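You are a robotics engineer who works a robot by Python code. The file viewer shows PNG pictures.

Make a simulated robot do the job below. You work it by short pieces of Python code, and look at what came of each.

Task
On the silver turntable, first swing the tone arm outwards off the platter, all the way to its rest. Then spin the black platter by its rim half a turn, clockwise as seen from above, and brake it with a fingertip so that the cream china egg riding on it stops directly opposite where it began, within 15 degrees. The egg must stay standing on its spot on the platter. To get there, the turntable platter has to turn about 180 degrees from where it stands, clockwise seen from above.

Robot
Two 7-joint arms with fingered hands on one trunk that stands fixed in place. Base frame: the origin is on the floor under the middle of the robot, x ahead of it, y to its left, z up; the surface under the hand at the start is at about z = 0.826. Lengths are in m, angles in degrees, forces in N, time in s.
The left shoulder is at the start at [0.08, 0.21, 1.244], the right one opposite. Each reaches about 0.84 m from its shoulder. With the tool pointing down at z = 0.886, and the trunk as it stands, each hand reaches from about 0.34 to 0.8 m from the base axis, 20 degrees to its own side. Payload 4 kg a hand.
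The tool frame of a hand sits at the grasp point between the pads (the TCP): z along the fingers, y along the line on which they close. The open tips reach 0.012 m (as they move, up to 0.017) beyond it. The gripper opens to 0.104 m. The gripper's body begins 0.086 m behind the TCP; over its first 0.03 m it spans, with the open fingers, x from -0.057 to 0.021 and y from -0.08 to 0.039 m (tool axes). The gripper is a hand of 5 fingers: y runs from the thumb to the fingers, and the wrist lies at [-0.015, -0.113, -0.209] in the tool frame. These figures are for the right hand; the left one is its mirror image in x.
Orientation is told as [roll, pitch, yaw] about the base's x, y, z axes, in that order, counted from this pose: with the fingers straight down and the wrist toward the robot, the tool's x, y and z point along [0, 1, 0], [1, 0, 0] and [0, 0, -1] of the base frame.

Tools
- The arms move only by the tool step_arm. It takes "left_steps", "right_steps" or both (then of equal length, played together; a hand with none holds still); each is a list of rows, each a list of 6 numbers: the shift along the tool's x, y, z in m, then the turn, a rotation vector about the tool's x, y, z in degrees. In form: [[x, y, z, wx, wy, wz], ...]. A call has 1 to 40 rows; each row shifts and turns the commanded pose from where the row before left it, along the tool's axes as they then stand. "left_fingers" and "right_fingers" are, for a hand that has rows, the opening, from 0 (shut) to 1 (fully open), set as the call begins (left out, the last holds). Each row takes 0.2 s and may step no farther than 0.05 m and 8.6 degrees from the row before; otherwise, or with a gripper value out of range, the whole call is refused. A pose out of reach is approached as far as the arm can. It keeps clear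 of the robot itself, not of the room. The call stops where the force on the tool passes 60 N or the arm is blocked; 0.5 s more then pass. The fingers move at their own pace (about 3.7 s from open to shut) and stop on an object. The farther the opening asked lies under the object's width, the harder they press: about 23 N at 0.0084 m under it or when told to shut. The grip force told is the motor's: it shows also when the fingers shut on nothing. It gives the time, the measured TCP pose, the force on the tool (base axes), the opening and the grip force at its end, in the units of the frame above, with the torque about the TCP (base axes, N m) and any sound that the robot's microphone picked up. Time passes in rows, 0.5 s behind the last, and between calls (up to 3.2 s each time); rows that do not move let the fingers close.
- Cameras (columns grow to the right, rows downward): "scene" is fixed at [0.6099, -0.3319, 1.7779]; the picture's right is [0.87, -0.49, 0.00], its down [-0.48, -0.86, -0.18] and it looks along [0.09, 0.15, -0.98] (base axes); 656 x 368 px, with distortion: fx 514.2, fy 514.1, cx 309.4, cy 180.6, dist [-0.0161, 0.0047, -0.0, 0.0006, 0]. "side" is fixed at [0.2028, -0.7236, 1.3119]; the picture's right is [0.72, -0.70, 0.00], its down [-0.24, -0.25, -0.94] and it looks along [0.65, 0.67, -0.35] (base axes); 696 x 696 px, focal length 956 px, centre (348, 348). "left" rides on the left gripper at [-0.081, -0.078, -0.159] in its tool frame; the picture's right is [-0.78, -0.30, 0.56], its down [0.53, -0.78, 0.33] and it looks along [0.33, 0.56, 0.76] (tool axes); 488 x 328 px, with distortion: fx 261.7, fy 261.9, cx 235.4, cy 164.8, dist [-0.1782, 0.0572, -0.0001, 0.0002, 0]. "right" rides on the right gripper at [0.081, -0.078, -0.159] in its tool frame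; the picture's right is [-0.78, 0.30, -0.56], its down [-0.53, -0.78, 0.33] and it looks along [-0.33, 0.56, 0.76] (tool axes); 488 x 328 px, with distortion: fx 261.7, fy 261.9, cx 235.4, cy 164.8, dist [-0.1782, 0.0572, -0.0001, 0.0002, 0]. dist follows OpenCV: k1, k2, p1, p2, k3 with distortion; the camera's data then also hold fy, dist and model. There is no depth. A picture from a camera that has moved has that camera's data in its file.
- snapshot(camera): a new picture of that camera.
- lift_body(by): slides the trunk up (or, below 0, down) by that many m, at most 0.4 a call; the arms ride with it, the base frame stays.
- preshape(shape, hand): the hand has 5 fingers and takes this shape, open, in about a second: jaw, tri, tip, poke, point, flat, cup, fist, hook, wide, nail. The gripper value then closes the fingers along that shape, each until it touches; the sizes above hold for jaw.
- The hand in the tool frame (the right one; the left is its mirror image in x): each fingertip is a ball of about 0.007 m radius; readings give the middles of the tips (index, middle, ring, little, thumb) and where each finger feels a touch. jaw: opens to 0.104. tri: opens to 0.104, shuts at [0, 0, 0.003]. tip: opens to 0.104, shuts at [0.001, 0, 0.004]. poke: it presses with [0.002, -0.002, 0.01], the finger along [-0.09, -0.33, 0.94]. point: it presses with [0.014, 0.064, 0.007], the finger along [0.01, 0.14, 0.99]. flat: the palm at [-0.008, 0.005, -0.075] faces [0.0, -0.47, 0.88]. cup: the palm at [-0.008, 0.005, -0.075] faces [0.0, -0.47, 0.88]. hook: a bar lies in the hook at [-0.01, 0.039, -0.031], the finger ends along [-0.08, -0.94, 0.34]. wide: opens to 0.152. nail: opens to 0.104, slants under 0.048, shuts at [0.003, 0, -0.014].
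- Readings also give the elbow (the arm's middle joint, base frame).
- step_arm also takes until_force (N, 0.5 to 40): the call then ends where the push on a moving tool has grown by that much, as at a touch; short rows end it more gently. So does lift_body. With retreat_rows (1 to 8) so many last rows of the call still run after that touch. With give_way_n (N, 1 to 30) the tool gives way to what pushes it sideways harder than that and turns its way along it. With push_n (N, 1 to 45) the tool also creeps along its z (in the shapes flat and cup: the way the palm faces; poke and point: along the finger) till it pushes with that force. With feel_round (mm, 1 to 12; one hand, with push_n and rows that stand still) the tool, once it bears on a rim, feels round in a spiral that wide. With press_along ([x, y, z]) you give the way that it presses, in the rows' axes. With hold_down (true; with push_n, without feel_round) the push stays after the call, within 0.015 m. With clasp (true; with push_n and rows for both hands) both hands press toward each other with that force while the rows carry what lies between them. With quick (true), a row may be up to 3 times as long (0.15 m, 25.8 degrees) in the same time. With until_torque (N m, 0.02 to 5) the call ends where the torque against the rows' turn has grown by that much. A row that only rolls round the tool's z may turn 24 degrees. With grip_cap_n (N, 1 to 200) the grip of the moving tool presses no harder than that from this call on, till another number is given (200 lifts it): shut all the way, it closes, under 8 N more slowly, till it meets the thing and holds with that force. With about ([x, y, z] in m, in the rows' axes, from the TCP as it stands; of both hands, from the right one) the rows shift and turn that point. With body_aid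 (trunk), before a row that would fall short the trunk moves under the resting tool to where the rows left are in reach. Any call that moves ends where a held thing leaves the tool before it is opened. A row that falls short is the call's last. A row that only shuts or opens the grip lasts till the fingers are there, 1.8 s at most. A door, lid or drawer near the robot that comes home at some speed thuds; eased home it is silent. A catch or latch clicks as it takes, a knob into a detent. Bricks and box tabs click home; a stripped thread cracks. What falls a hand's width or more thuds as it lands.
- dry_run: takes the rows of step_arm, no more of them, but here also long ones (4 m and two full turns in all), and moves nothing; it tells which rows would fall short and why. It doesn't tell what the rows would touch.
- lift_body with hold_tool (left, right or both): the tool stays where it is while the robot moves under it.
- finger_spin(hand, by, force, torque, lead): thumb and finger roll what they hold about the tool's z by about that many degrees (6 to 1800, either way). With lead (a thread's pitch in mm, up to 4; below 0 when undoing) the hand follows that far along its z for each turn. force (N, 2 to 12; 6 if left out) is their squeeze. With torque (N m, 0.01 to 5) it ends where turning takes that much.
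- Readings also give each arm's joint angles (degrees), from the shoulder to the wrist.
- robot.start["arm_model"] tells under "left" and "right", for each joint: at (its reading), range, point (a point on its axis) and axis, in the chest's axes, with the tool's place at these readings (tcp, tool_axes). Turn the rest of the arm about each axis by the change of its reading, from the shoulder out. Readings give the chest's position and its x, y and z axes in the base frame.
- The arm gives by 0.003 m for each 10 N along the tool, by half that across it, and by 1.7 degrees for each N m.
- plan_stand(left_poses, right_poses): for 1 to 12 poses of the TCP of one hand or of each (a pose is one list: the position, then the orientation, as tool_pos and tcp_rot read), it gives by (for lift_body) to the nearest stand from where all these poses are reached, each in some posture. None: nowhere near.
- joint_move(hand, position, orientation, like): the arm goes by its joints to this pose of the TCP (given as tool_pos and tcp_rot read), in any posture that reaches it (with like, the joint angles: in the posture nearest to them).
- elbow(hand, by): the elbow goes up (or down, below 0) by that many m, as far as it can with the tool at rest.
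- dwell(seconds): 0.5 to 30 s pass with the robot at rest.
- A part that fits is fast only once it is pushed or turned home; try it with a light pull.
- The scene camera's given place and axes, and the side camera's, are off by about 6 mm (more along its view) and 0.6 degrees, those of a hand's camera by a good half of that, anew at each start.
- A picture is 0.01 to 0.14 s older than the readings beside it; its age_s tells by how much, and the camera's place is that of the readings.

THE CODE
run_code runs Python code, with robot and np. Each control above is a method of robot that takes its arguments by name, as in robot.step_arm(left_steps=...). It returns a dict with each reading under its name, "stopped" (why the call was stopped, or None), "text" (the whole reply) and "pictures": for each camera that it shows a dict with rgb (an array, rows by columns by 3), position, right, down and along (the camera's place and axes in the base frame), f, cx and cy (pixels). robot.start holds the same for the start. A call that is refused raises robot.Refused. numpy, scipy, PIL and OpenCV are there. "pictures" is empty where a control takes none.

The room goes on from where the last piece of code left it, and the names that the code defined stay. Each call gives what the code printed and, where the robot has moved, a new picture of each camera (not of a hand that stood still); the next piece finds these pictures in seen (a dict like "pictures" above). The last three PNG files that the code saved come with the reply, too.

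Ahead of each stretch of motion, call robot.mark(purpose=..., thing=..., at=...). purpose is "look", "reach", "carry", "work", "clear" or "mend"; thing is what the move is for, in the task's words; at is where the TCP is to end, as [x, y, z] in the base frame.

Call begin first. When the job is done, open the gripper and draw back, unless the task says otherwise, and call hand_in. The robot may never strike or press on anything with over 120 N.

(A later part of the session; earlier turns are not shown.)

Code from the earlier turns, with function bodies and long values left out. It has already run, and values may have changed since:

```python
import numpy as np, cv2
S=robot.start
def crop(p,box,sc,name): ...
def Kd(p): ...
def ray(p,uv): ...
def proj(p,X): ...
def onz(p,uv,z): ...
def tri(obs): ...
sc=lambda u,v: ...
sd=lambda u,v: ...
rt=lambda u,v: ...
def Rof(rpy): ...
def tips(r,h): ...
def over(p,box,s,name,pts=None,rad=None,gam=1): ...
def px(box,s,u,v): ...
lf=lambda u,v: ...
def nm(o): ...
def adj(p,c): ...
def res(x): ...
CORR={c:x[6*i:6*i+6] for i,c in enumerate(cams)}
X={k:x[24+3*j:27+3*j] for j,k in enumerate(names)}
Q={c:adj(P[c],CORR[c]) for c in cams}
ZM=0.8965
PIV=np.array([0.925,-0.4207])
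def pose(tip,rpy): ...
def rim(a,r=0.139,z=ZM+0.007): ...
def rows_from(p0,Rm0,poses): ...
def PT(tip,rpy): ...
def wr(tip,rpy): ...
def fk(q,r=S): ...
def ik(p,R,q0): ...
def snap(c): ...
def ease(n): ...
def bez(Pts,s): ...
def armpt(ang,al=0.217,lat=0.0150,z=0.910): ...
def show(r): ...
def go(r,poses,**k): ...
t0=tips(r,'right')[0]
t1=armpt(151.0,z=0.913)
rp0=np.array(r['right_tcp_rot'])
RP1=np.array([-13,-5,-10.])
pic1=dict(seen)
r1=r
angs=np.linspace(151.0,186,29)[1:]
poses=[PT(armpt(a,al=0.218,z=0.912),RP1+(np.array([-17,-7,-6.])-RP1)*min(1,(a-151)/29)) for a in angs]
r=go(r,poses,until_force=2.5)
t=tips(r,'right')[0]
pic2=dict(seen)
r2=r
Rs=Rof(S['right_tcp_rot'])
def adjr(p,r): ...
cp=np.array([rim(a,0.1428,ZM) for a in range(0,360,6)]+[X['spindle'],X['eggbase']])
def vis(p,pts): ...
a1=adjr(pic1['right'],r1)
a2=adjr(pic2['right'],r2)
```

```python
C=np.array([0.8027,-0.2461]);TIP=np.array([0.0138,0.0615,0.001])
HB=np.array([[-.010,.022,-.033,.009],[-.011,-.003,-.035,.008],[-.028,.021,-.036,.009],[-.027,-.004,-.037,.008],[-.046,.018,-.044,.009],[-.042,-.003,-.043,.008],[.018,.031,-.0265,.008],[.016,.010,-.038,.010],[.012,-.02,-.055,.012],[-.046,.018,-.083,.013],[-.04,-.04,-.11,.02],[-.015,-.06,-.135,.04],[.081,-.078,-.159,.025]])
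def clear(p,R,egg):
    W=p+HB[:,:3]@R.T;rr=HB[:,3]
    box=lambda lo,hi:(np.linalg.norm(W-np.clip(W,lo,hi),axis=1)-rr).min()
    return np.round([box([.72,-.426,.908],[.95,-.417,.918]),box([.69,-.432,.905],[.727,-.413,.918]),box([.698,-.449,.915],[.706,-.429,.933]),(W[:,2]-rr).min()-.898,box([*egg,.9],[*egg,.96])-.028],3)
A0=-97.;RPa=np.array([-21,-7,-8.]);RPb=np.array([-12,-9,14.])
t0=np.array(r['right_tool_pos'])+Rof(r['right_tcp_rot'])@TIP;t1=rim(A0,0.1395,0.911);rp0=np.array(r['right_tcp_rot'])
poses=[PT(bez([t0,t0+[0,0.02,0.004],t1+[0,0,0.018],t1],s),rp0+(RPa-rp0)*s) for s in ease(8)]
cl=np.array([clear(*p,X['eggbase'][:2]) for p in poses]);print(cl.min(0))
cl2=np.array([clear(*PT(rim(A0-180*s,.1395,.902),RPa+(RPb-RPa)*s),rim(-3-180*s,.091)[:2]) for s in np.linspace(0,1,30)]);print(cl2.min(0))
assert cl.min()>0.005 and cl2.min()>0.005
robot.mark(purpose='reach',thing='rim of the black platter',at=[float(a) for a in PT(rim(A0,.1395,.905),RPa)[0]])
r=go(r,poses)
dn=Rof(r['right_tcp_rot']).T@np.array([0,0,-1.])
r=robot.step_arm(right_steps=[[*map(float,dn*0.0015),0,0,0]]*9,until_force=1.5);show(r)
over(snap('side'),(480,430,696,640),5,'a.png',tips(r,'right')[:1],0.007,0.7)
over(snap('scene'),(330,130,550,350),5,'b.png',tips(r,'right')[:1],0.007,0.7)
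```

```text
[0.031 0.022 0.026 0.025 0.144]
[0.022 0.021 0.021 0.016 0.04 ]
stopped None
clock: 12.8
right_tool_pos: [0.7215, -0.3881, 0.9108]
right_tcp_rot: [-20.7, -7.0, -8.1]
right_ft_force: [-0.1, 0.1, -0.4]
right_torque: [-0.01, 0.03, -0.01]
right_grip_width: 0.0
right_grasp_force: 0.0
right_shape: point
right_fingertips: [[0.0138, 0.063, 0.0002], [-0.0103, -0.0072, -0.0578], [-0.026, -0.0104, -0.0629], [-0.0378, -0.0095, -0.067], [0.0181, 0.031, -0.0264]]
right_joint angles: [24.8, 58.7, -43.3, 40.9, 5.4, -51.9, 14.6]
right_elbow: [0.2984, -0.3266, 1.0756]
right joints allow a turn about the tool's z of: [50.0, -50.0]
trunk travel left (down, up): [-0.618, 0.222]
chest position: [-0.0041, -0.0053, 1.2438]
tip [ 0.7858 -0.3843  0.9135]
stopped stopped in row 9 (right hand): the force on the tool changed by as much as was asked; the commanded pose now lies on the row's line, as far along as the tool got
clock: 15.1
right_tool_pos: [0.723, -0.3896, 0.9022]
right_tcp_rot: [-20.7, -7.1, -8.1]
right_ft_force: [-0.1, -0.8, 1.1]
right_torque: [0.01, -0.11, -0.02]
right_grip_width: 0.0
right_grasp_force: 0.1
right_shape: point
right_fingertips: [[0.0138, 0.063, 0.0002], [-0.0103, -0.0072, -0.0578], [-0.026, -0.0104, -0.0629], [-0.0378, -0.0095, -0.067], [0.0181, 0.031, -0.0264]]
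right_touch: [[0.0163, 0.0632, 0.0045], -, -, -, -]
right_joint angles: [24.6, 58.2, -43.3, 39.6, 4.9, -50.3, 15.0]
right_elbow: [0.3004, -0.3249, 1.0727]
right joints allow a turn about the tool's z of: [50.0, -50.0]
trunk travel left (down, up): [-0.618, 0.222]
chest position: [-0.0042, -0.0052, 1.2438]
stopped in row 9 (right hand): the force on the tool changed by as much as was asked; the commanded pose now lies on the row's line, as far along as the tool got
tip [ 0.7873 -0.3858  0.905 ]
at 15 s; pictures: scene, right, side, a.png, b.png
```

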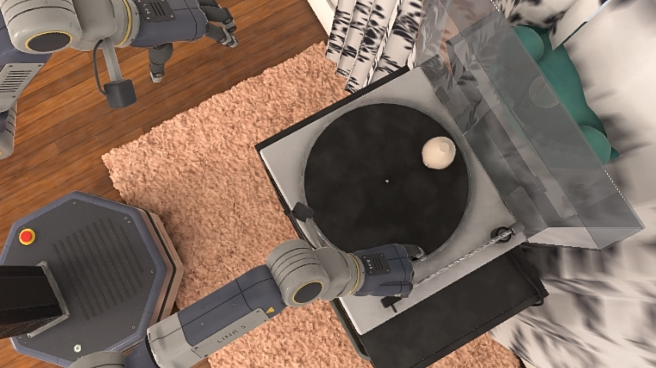

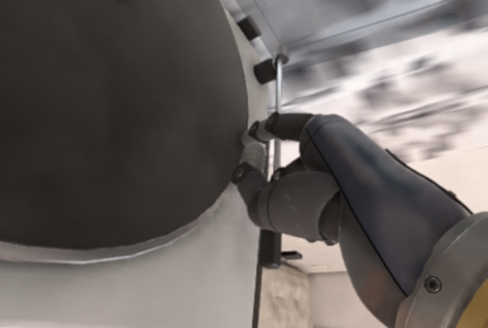

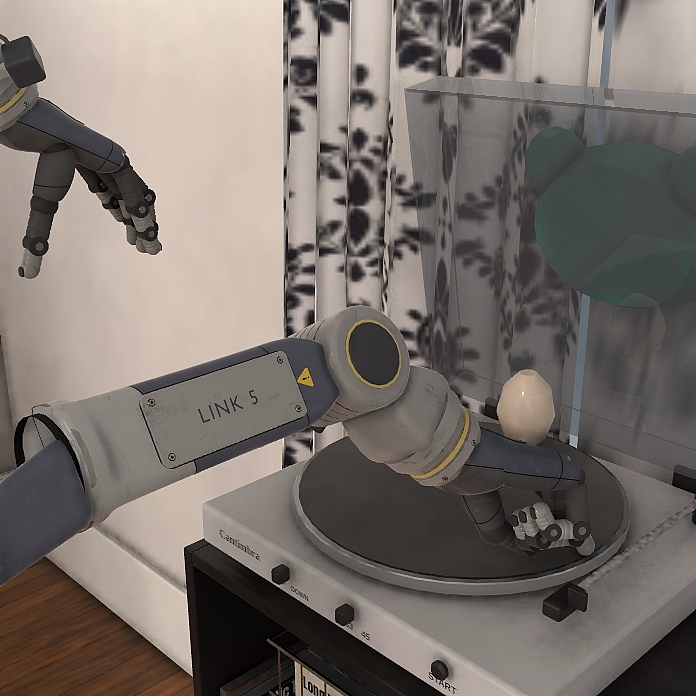

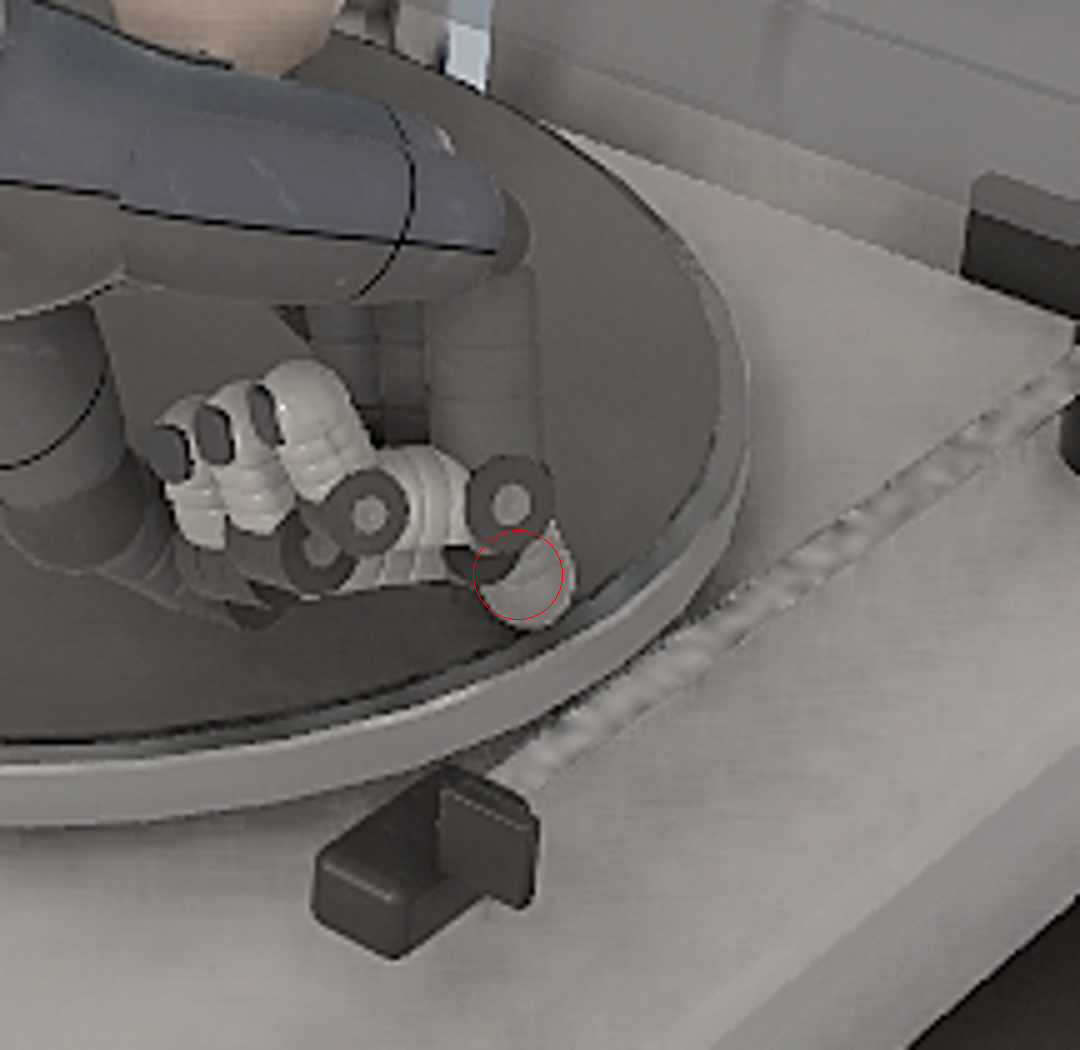

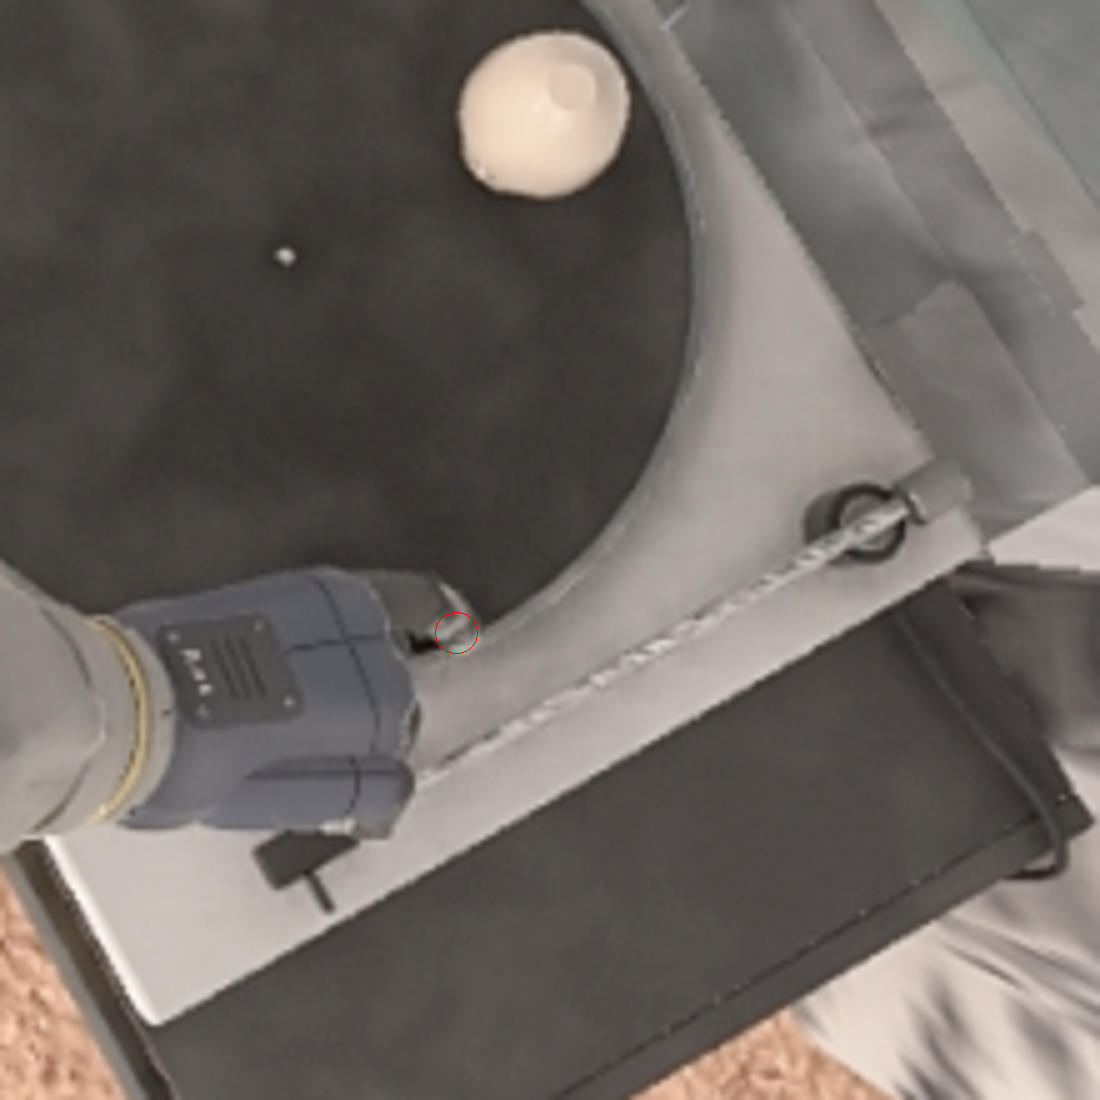

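```python
TIP=np.array([0.0138,0.0625,0.0005])
t0=np.array(r['right_tool_pos'])+Rof(r['right_tcp_rot'])@TIP;rp0=np.array(r['right_tcp_rot'])
a0=np.degrees(np.arctan2(*(t0[:2]-C)[::-1]));rad0=np.linalg.norm(t0[:2]-C);print(a0,rad0)
v=np.minimum(1,np.minimum((np.arange(33)+.5)/7,(32.5-np.arange(33))/9));ss=np.r_[0,np.cumsum(v)/v.sum(),1,1,1]
poses=[PT(rim(a0-180.5*s,rad0+(0.139-rad0)*min(1,3*s),t0[2]),rp0+(RPb-rp0)*s) for s in ss]
rows=rows_from(r['right_tool_pos'],Rof(r['right_tcp_rot']),poses)
d=robot.dry_run(right_steps=rows);print(d['text'])
assert d['text'].startswith('every row is in reach')
robot.mark(purpose='work',thing='black platter, by its rim',at=[float(a) for a in poses[-1][0]])
dn=Rof((rp0+RPb)/2).T@np.array([0,0,-1.])
r=go(r,poses,push_n=3,press_along=[float(a) for a in dn])
over(snap('side'),(250,330,696,640),3,'a.png',tips(r,'right')[:1],0.007,0.7)
over(snap('scene'),(270,70,550,330),4,'b.png',tips(r,'right')[:1],0.007,0.7)
```

```text
-96.47166868168823 0.14062261820541314
every row is in reach
right fingertips at the last pose, as now bent (base frame): [[0.821, -0.108, 0.902], [0.747, -0.138, 0.952], [0.746, -0.152, 0.96], [0.748, -0.163, 0.967], [0.784, -0.107, 0.923]]
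stopped None
clock: 22.7
right_tool_pos: [0.7633, -0.1364, 0.8981]
right_tcp_rot: [-12.0, -9.2, 13.5]
right_ft_force: [-0.1, 0.3, 3.7]
right_mean force: [-0.29, -0.53, 2.0]
right_torque: [0.06, -0.06, -0.03]
right_grip_width: 0.0
right_grasp_force: 0.0
right_shape: point
right_fingertips: [[0.0138, 0.063, 0.0002], [-0.0103, -0.0072, -0.0578], [-0.026, -0.0104, -0.0629], [-0.0378, -0.0095, -0.067], [0.0181, 0.031, -0.0264]]
right_touch: [[0.0146, 0.0623, 0.0047], -, -, -, -]
right_joint angles: [3.1, 61.2, -40.9, 31.5, 16.4, -41.7, 9.1]
right_elbow: [0.3362, -0.2389, 1.0856]
right joints allow a turn about the tool's z of: [50.0, -30.0]
trunk travel left (down, up): [-0.618, 0.222]
chest position: [-0.0043, -0.0048, 1.2438]
tip [ 0.8211 -0.1087  0.9051]
at 23 s; pictures: scene, right, side, a.png, b.png
```

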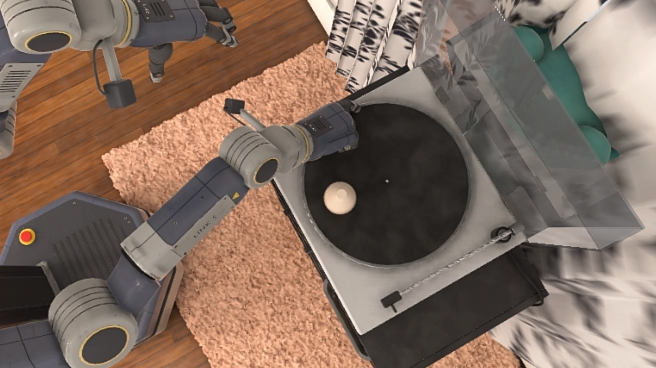

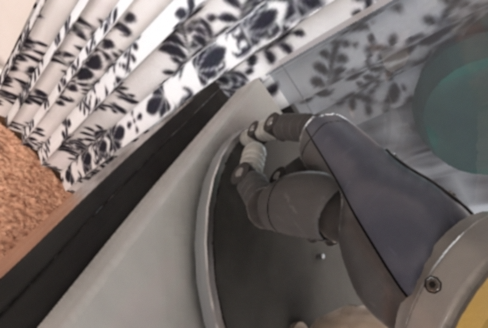

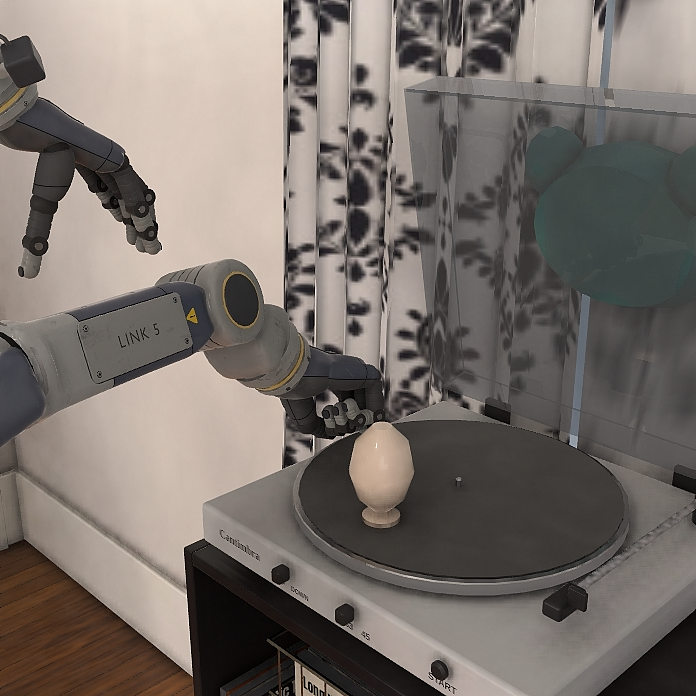

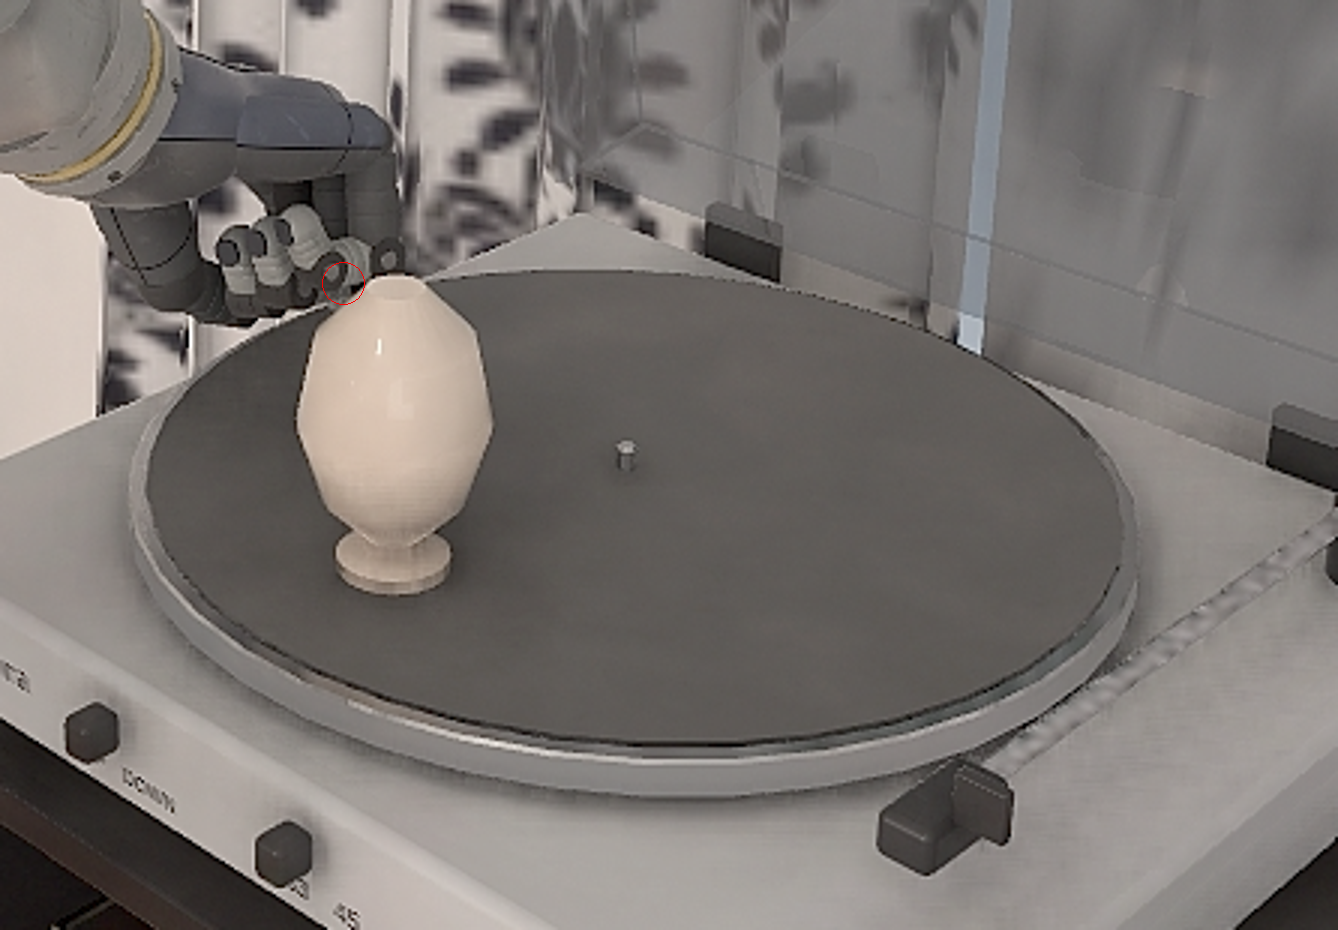

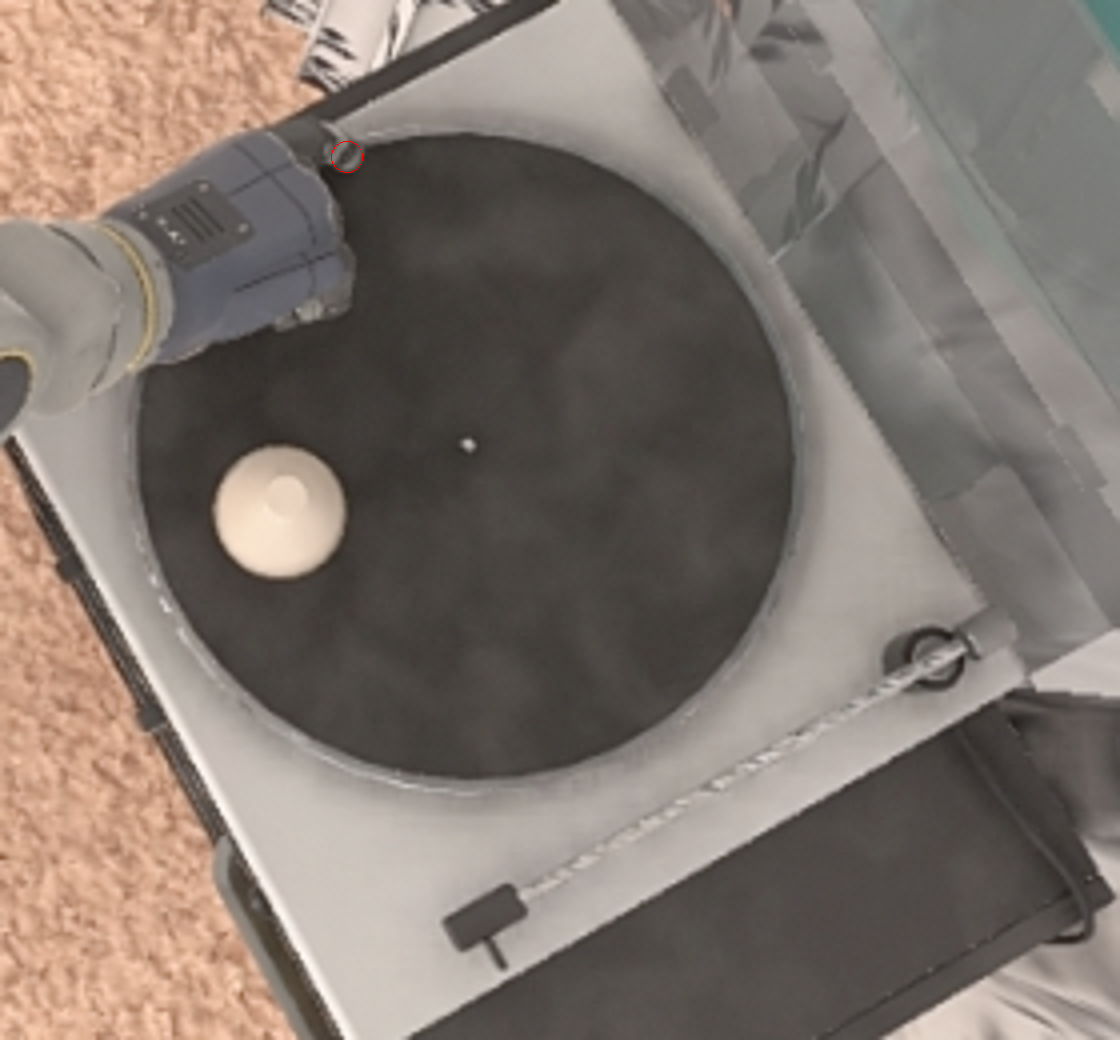

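```python
def pol(E): 
    d=E[:2]-X['spindle'][:2];return np.degrees(np.arctan2(d[1],d[0])),np.linalg.norm(d)
E,e=tri([(Q['scene'],px((270,70),4,288,496)),(Q['side'],px((250,330),3,396,287))])
turn=(pol(X['eggtop'])[0]-pol(E)[0])%360
print(E,e,pol(E),pol(X['eggtop']),'turned cw',turn)
assert abs(turn-180)<6
t0=np.array(r['right_tool_pos'])+Rof(r['right_tcp_rot'])@TIP;rp0=np.array(r['right_tcp_rot'])
poses=[PT(t0+[0,0,h],rp0) for h in(0.0006,0.0013,0.0022,0.004,0.008)]
ta=t0+[0,0,0.008];t1=np.array([0.69,-0.20,1.10])
poses+=[PT(bez([ta,ta+[0,0,0.10],ta+[-0.04,-0.04,0.17],t1],s),rp0+(np.array([-5,-3,3.])-rp0)*s) for s in ease(12)]
print(np.array([clear(*p,E[:2]) for p in poses]).min(0))
d=robot.dry_run(right_steps=rows_from(r['right_tool_pos'],Rof(r['right_tcp_rot']),poses));print(d['text'])
lcam=np.array([0.533,-0.060,1.255]);print('cam-cam',min(np.linalg.norm(p+R@[.081,-.078,-.159]-lcam) for p,R in poses),'max y cam',max((p+R@[.081,-.078,-.159])[1] for p,R in poses))
```

```text
[ 0.7129 -0.237   0.9824] [0.0004, 0.0004] (np.float64(173.9657105107184), np.float64(0.09026757678891519)) (np.float64(-2.263708164307558), np.float64(0.09018884198947637)) turned cw 183.77058132497405
[0.241 0.239 0.253 0.02  0.037]
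every row is in reach
right fingertips at the last pose, as now bent (base frame): [[0.692, -0.199, 1.099], [0.621, -0.222, 1.155], [0.618, -0.236, 1.162], [0.619, -0.248, 1.167], [0.659, -0.194, 1.124]]
cam-cam 0.0627861448002193 max y cam -0.049652228385520567
at 23 s; pictures: scene, side
```

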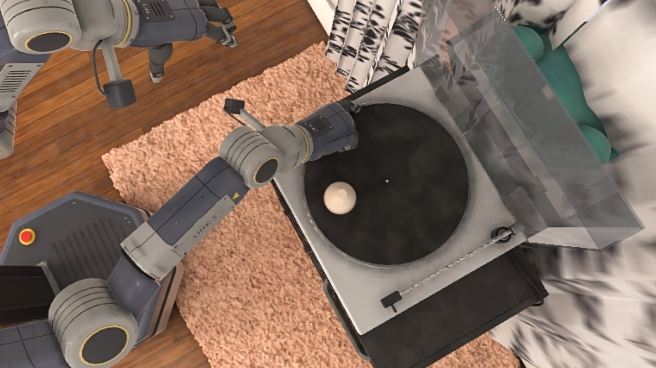

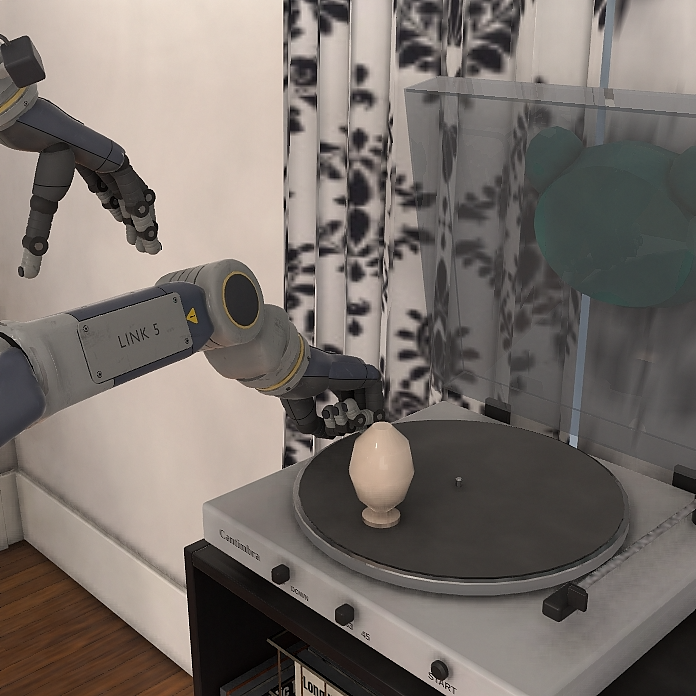

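```python
poses=[PT(t0+[0,0,h],rp0) for h in(0.0006,0.0013,0.0022,0.004,0.008)]
t1=np.array([0.70,-0.22,1.07])
u=np.arange(1,12)/11;sv=0.35*u*(1-u)**2+u*u*(3-2*u)
poses+=[PT(bez([ta,ta+[0,0,0.08],ta+[-0.02,-0.07,0.15],t1],s),rp0+(np.array([-5,-3,3.])-rp0)*s) for s in sv]
cc=min(np.linalg.norm(p+R@[.081,-.078,-.159]-lcam) for p,R in poses);cl=np.array([clear(*p,E[:2]) for p in poses]).min(0);print(cc,cl)
assert cc>0.085 and cl[-1]>0.03
robot.mark(purpose='clear',thing='black platter',at=[float(a) for a in poses[-1][0]])
r=go(r,poses)
sA=snap('side')
r=robot.preshape(shape='jaw',hand='right')
r=robot.dwell(seconds=1.5);show(r)
sB=snap('side')
over(sA,(250,330,696,640),3,'a.png',np.array([E]),None,0.7)
over(sB,(250,330,696,640),3,'b.png',np.array([E]),None,0.7)
```

```text
0.09590661044334299 [0.241 0.234 0.233 0.02  0.037]
stopped None
clock: 26.3
right_tool_pos: [0.6401, -0.2362, 1.0679]
right_tcp_rot: [-5.4, -2.7, 3.1]
right_ft_force: [-0.7, -0.4, 0.7]
right_torque: [0.03, 0.03, -0.03]
right_grip_width: 0.0961
right_grasp_force: 0.1
right_shape: point
right_fingertips: [[0.0138, 0.063, 0.0002], [-0.0103, -0.0072, -0.0578], [-0.026, -0.0104, -0.0629], [-0.0378, -0.0095, -0.067], [0.0181, 0.031, -0.0264]]
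right_joint angles: [23.9, 60.3, -34.5, 77.5, 23.0, -88.9, 9.7]
right_elbow: [0.3088, -0.3234, 1.0801]
right joints allow a turn about the tool's z of: [120.0, -90.0]
trunk travel left (down, up): [-0.618, 0.222]
chest position: [-0.0044, -0.0047, 1.2448]
tip [ 0.7023 -0.2191  1.0694]
stopped None
clock: 28.7
right_tool_pos: [0.6402, -0.236, 1.068]
right_tcp_rot: [-5.5, -2.6, 3.3]
right_ft_force: [0.1, -0.3, 0.4]
right_mean force: [-0.04, 0.12, -0.07]
right_torque: [0.01, 0.01, 0.03]
right_grip_width: 0.1039
right_grasp_force: 0.1
right_shape: jaw
right_fingertips: [[0.0059, 0.0587, 0.0028], [-0.0114, 0.0585, 0.0041], [-0.0275, 0.0596, -0.0001], [-0.0435, 0.0573, -0.0189], [-0.0003, -0.0602, 0.0015]]
right_joint angles: [23.9, 60.4, -34.5, 77.4, 23.0, -89.0, 9.7]
right_elbow: [0.3088, -0.3234, 1.0801]
trunk travel left (down, up): [-0.618, 0.222]
chest position: [-0.0044, -0.0047, 1.2448]
tip [ 0.6986 -0.227   1.0673]
at 29 s; pictures: scene, right, side, a.png, b.png
```

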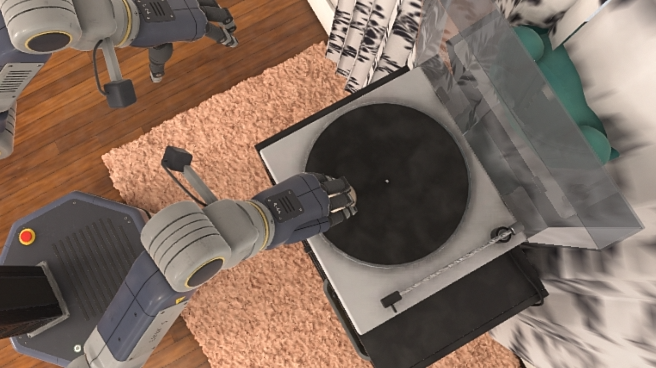

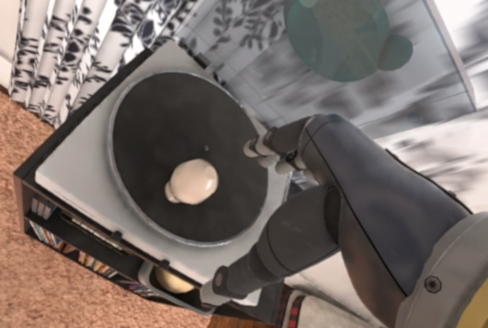

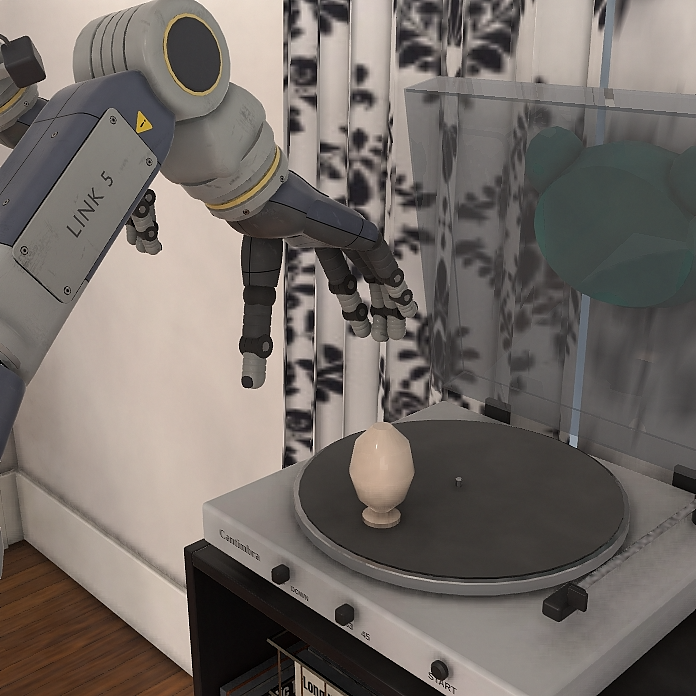

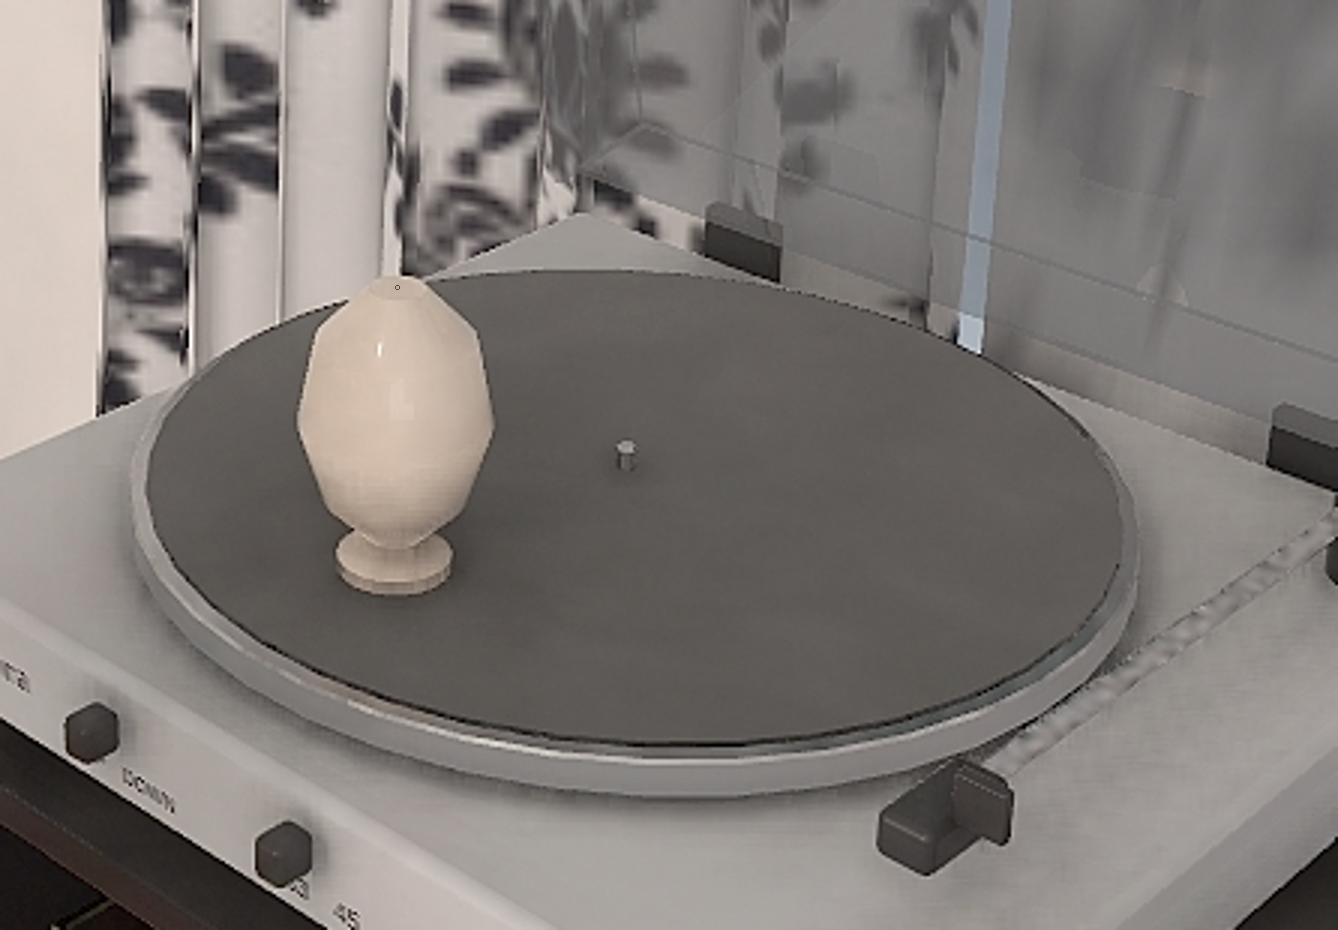

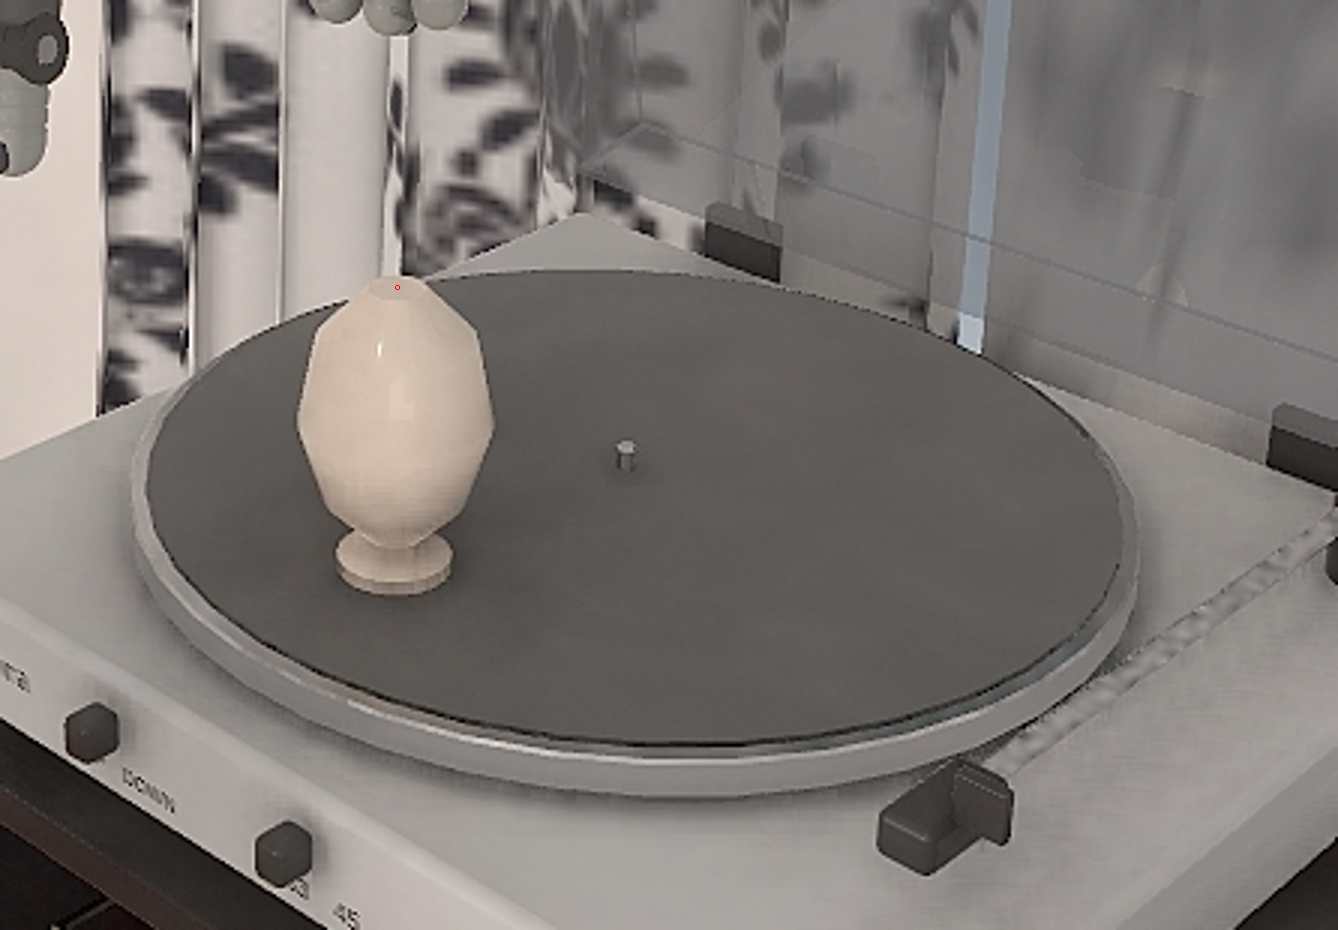

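Request:
hand_in()

```text
Handed in.
```

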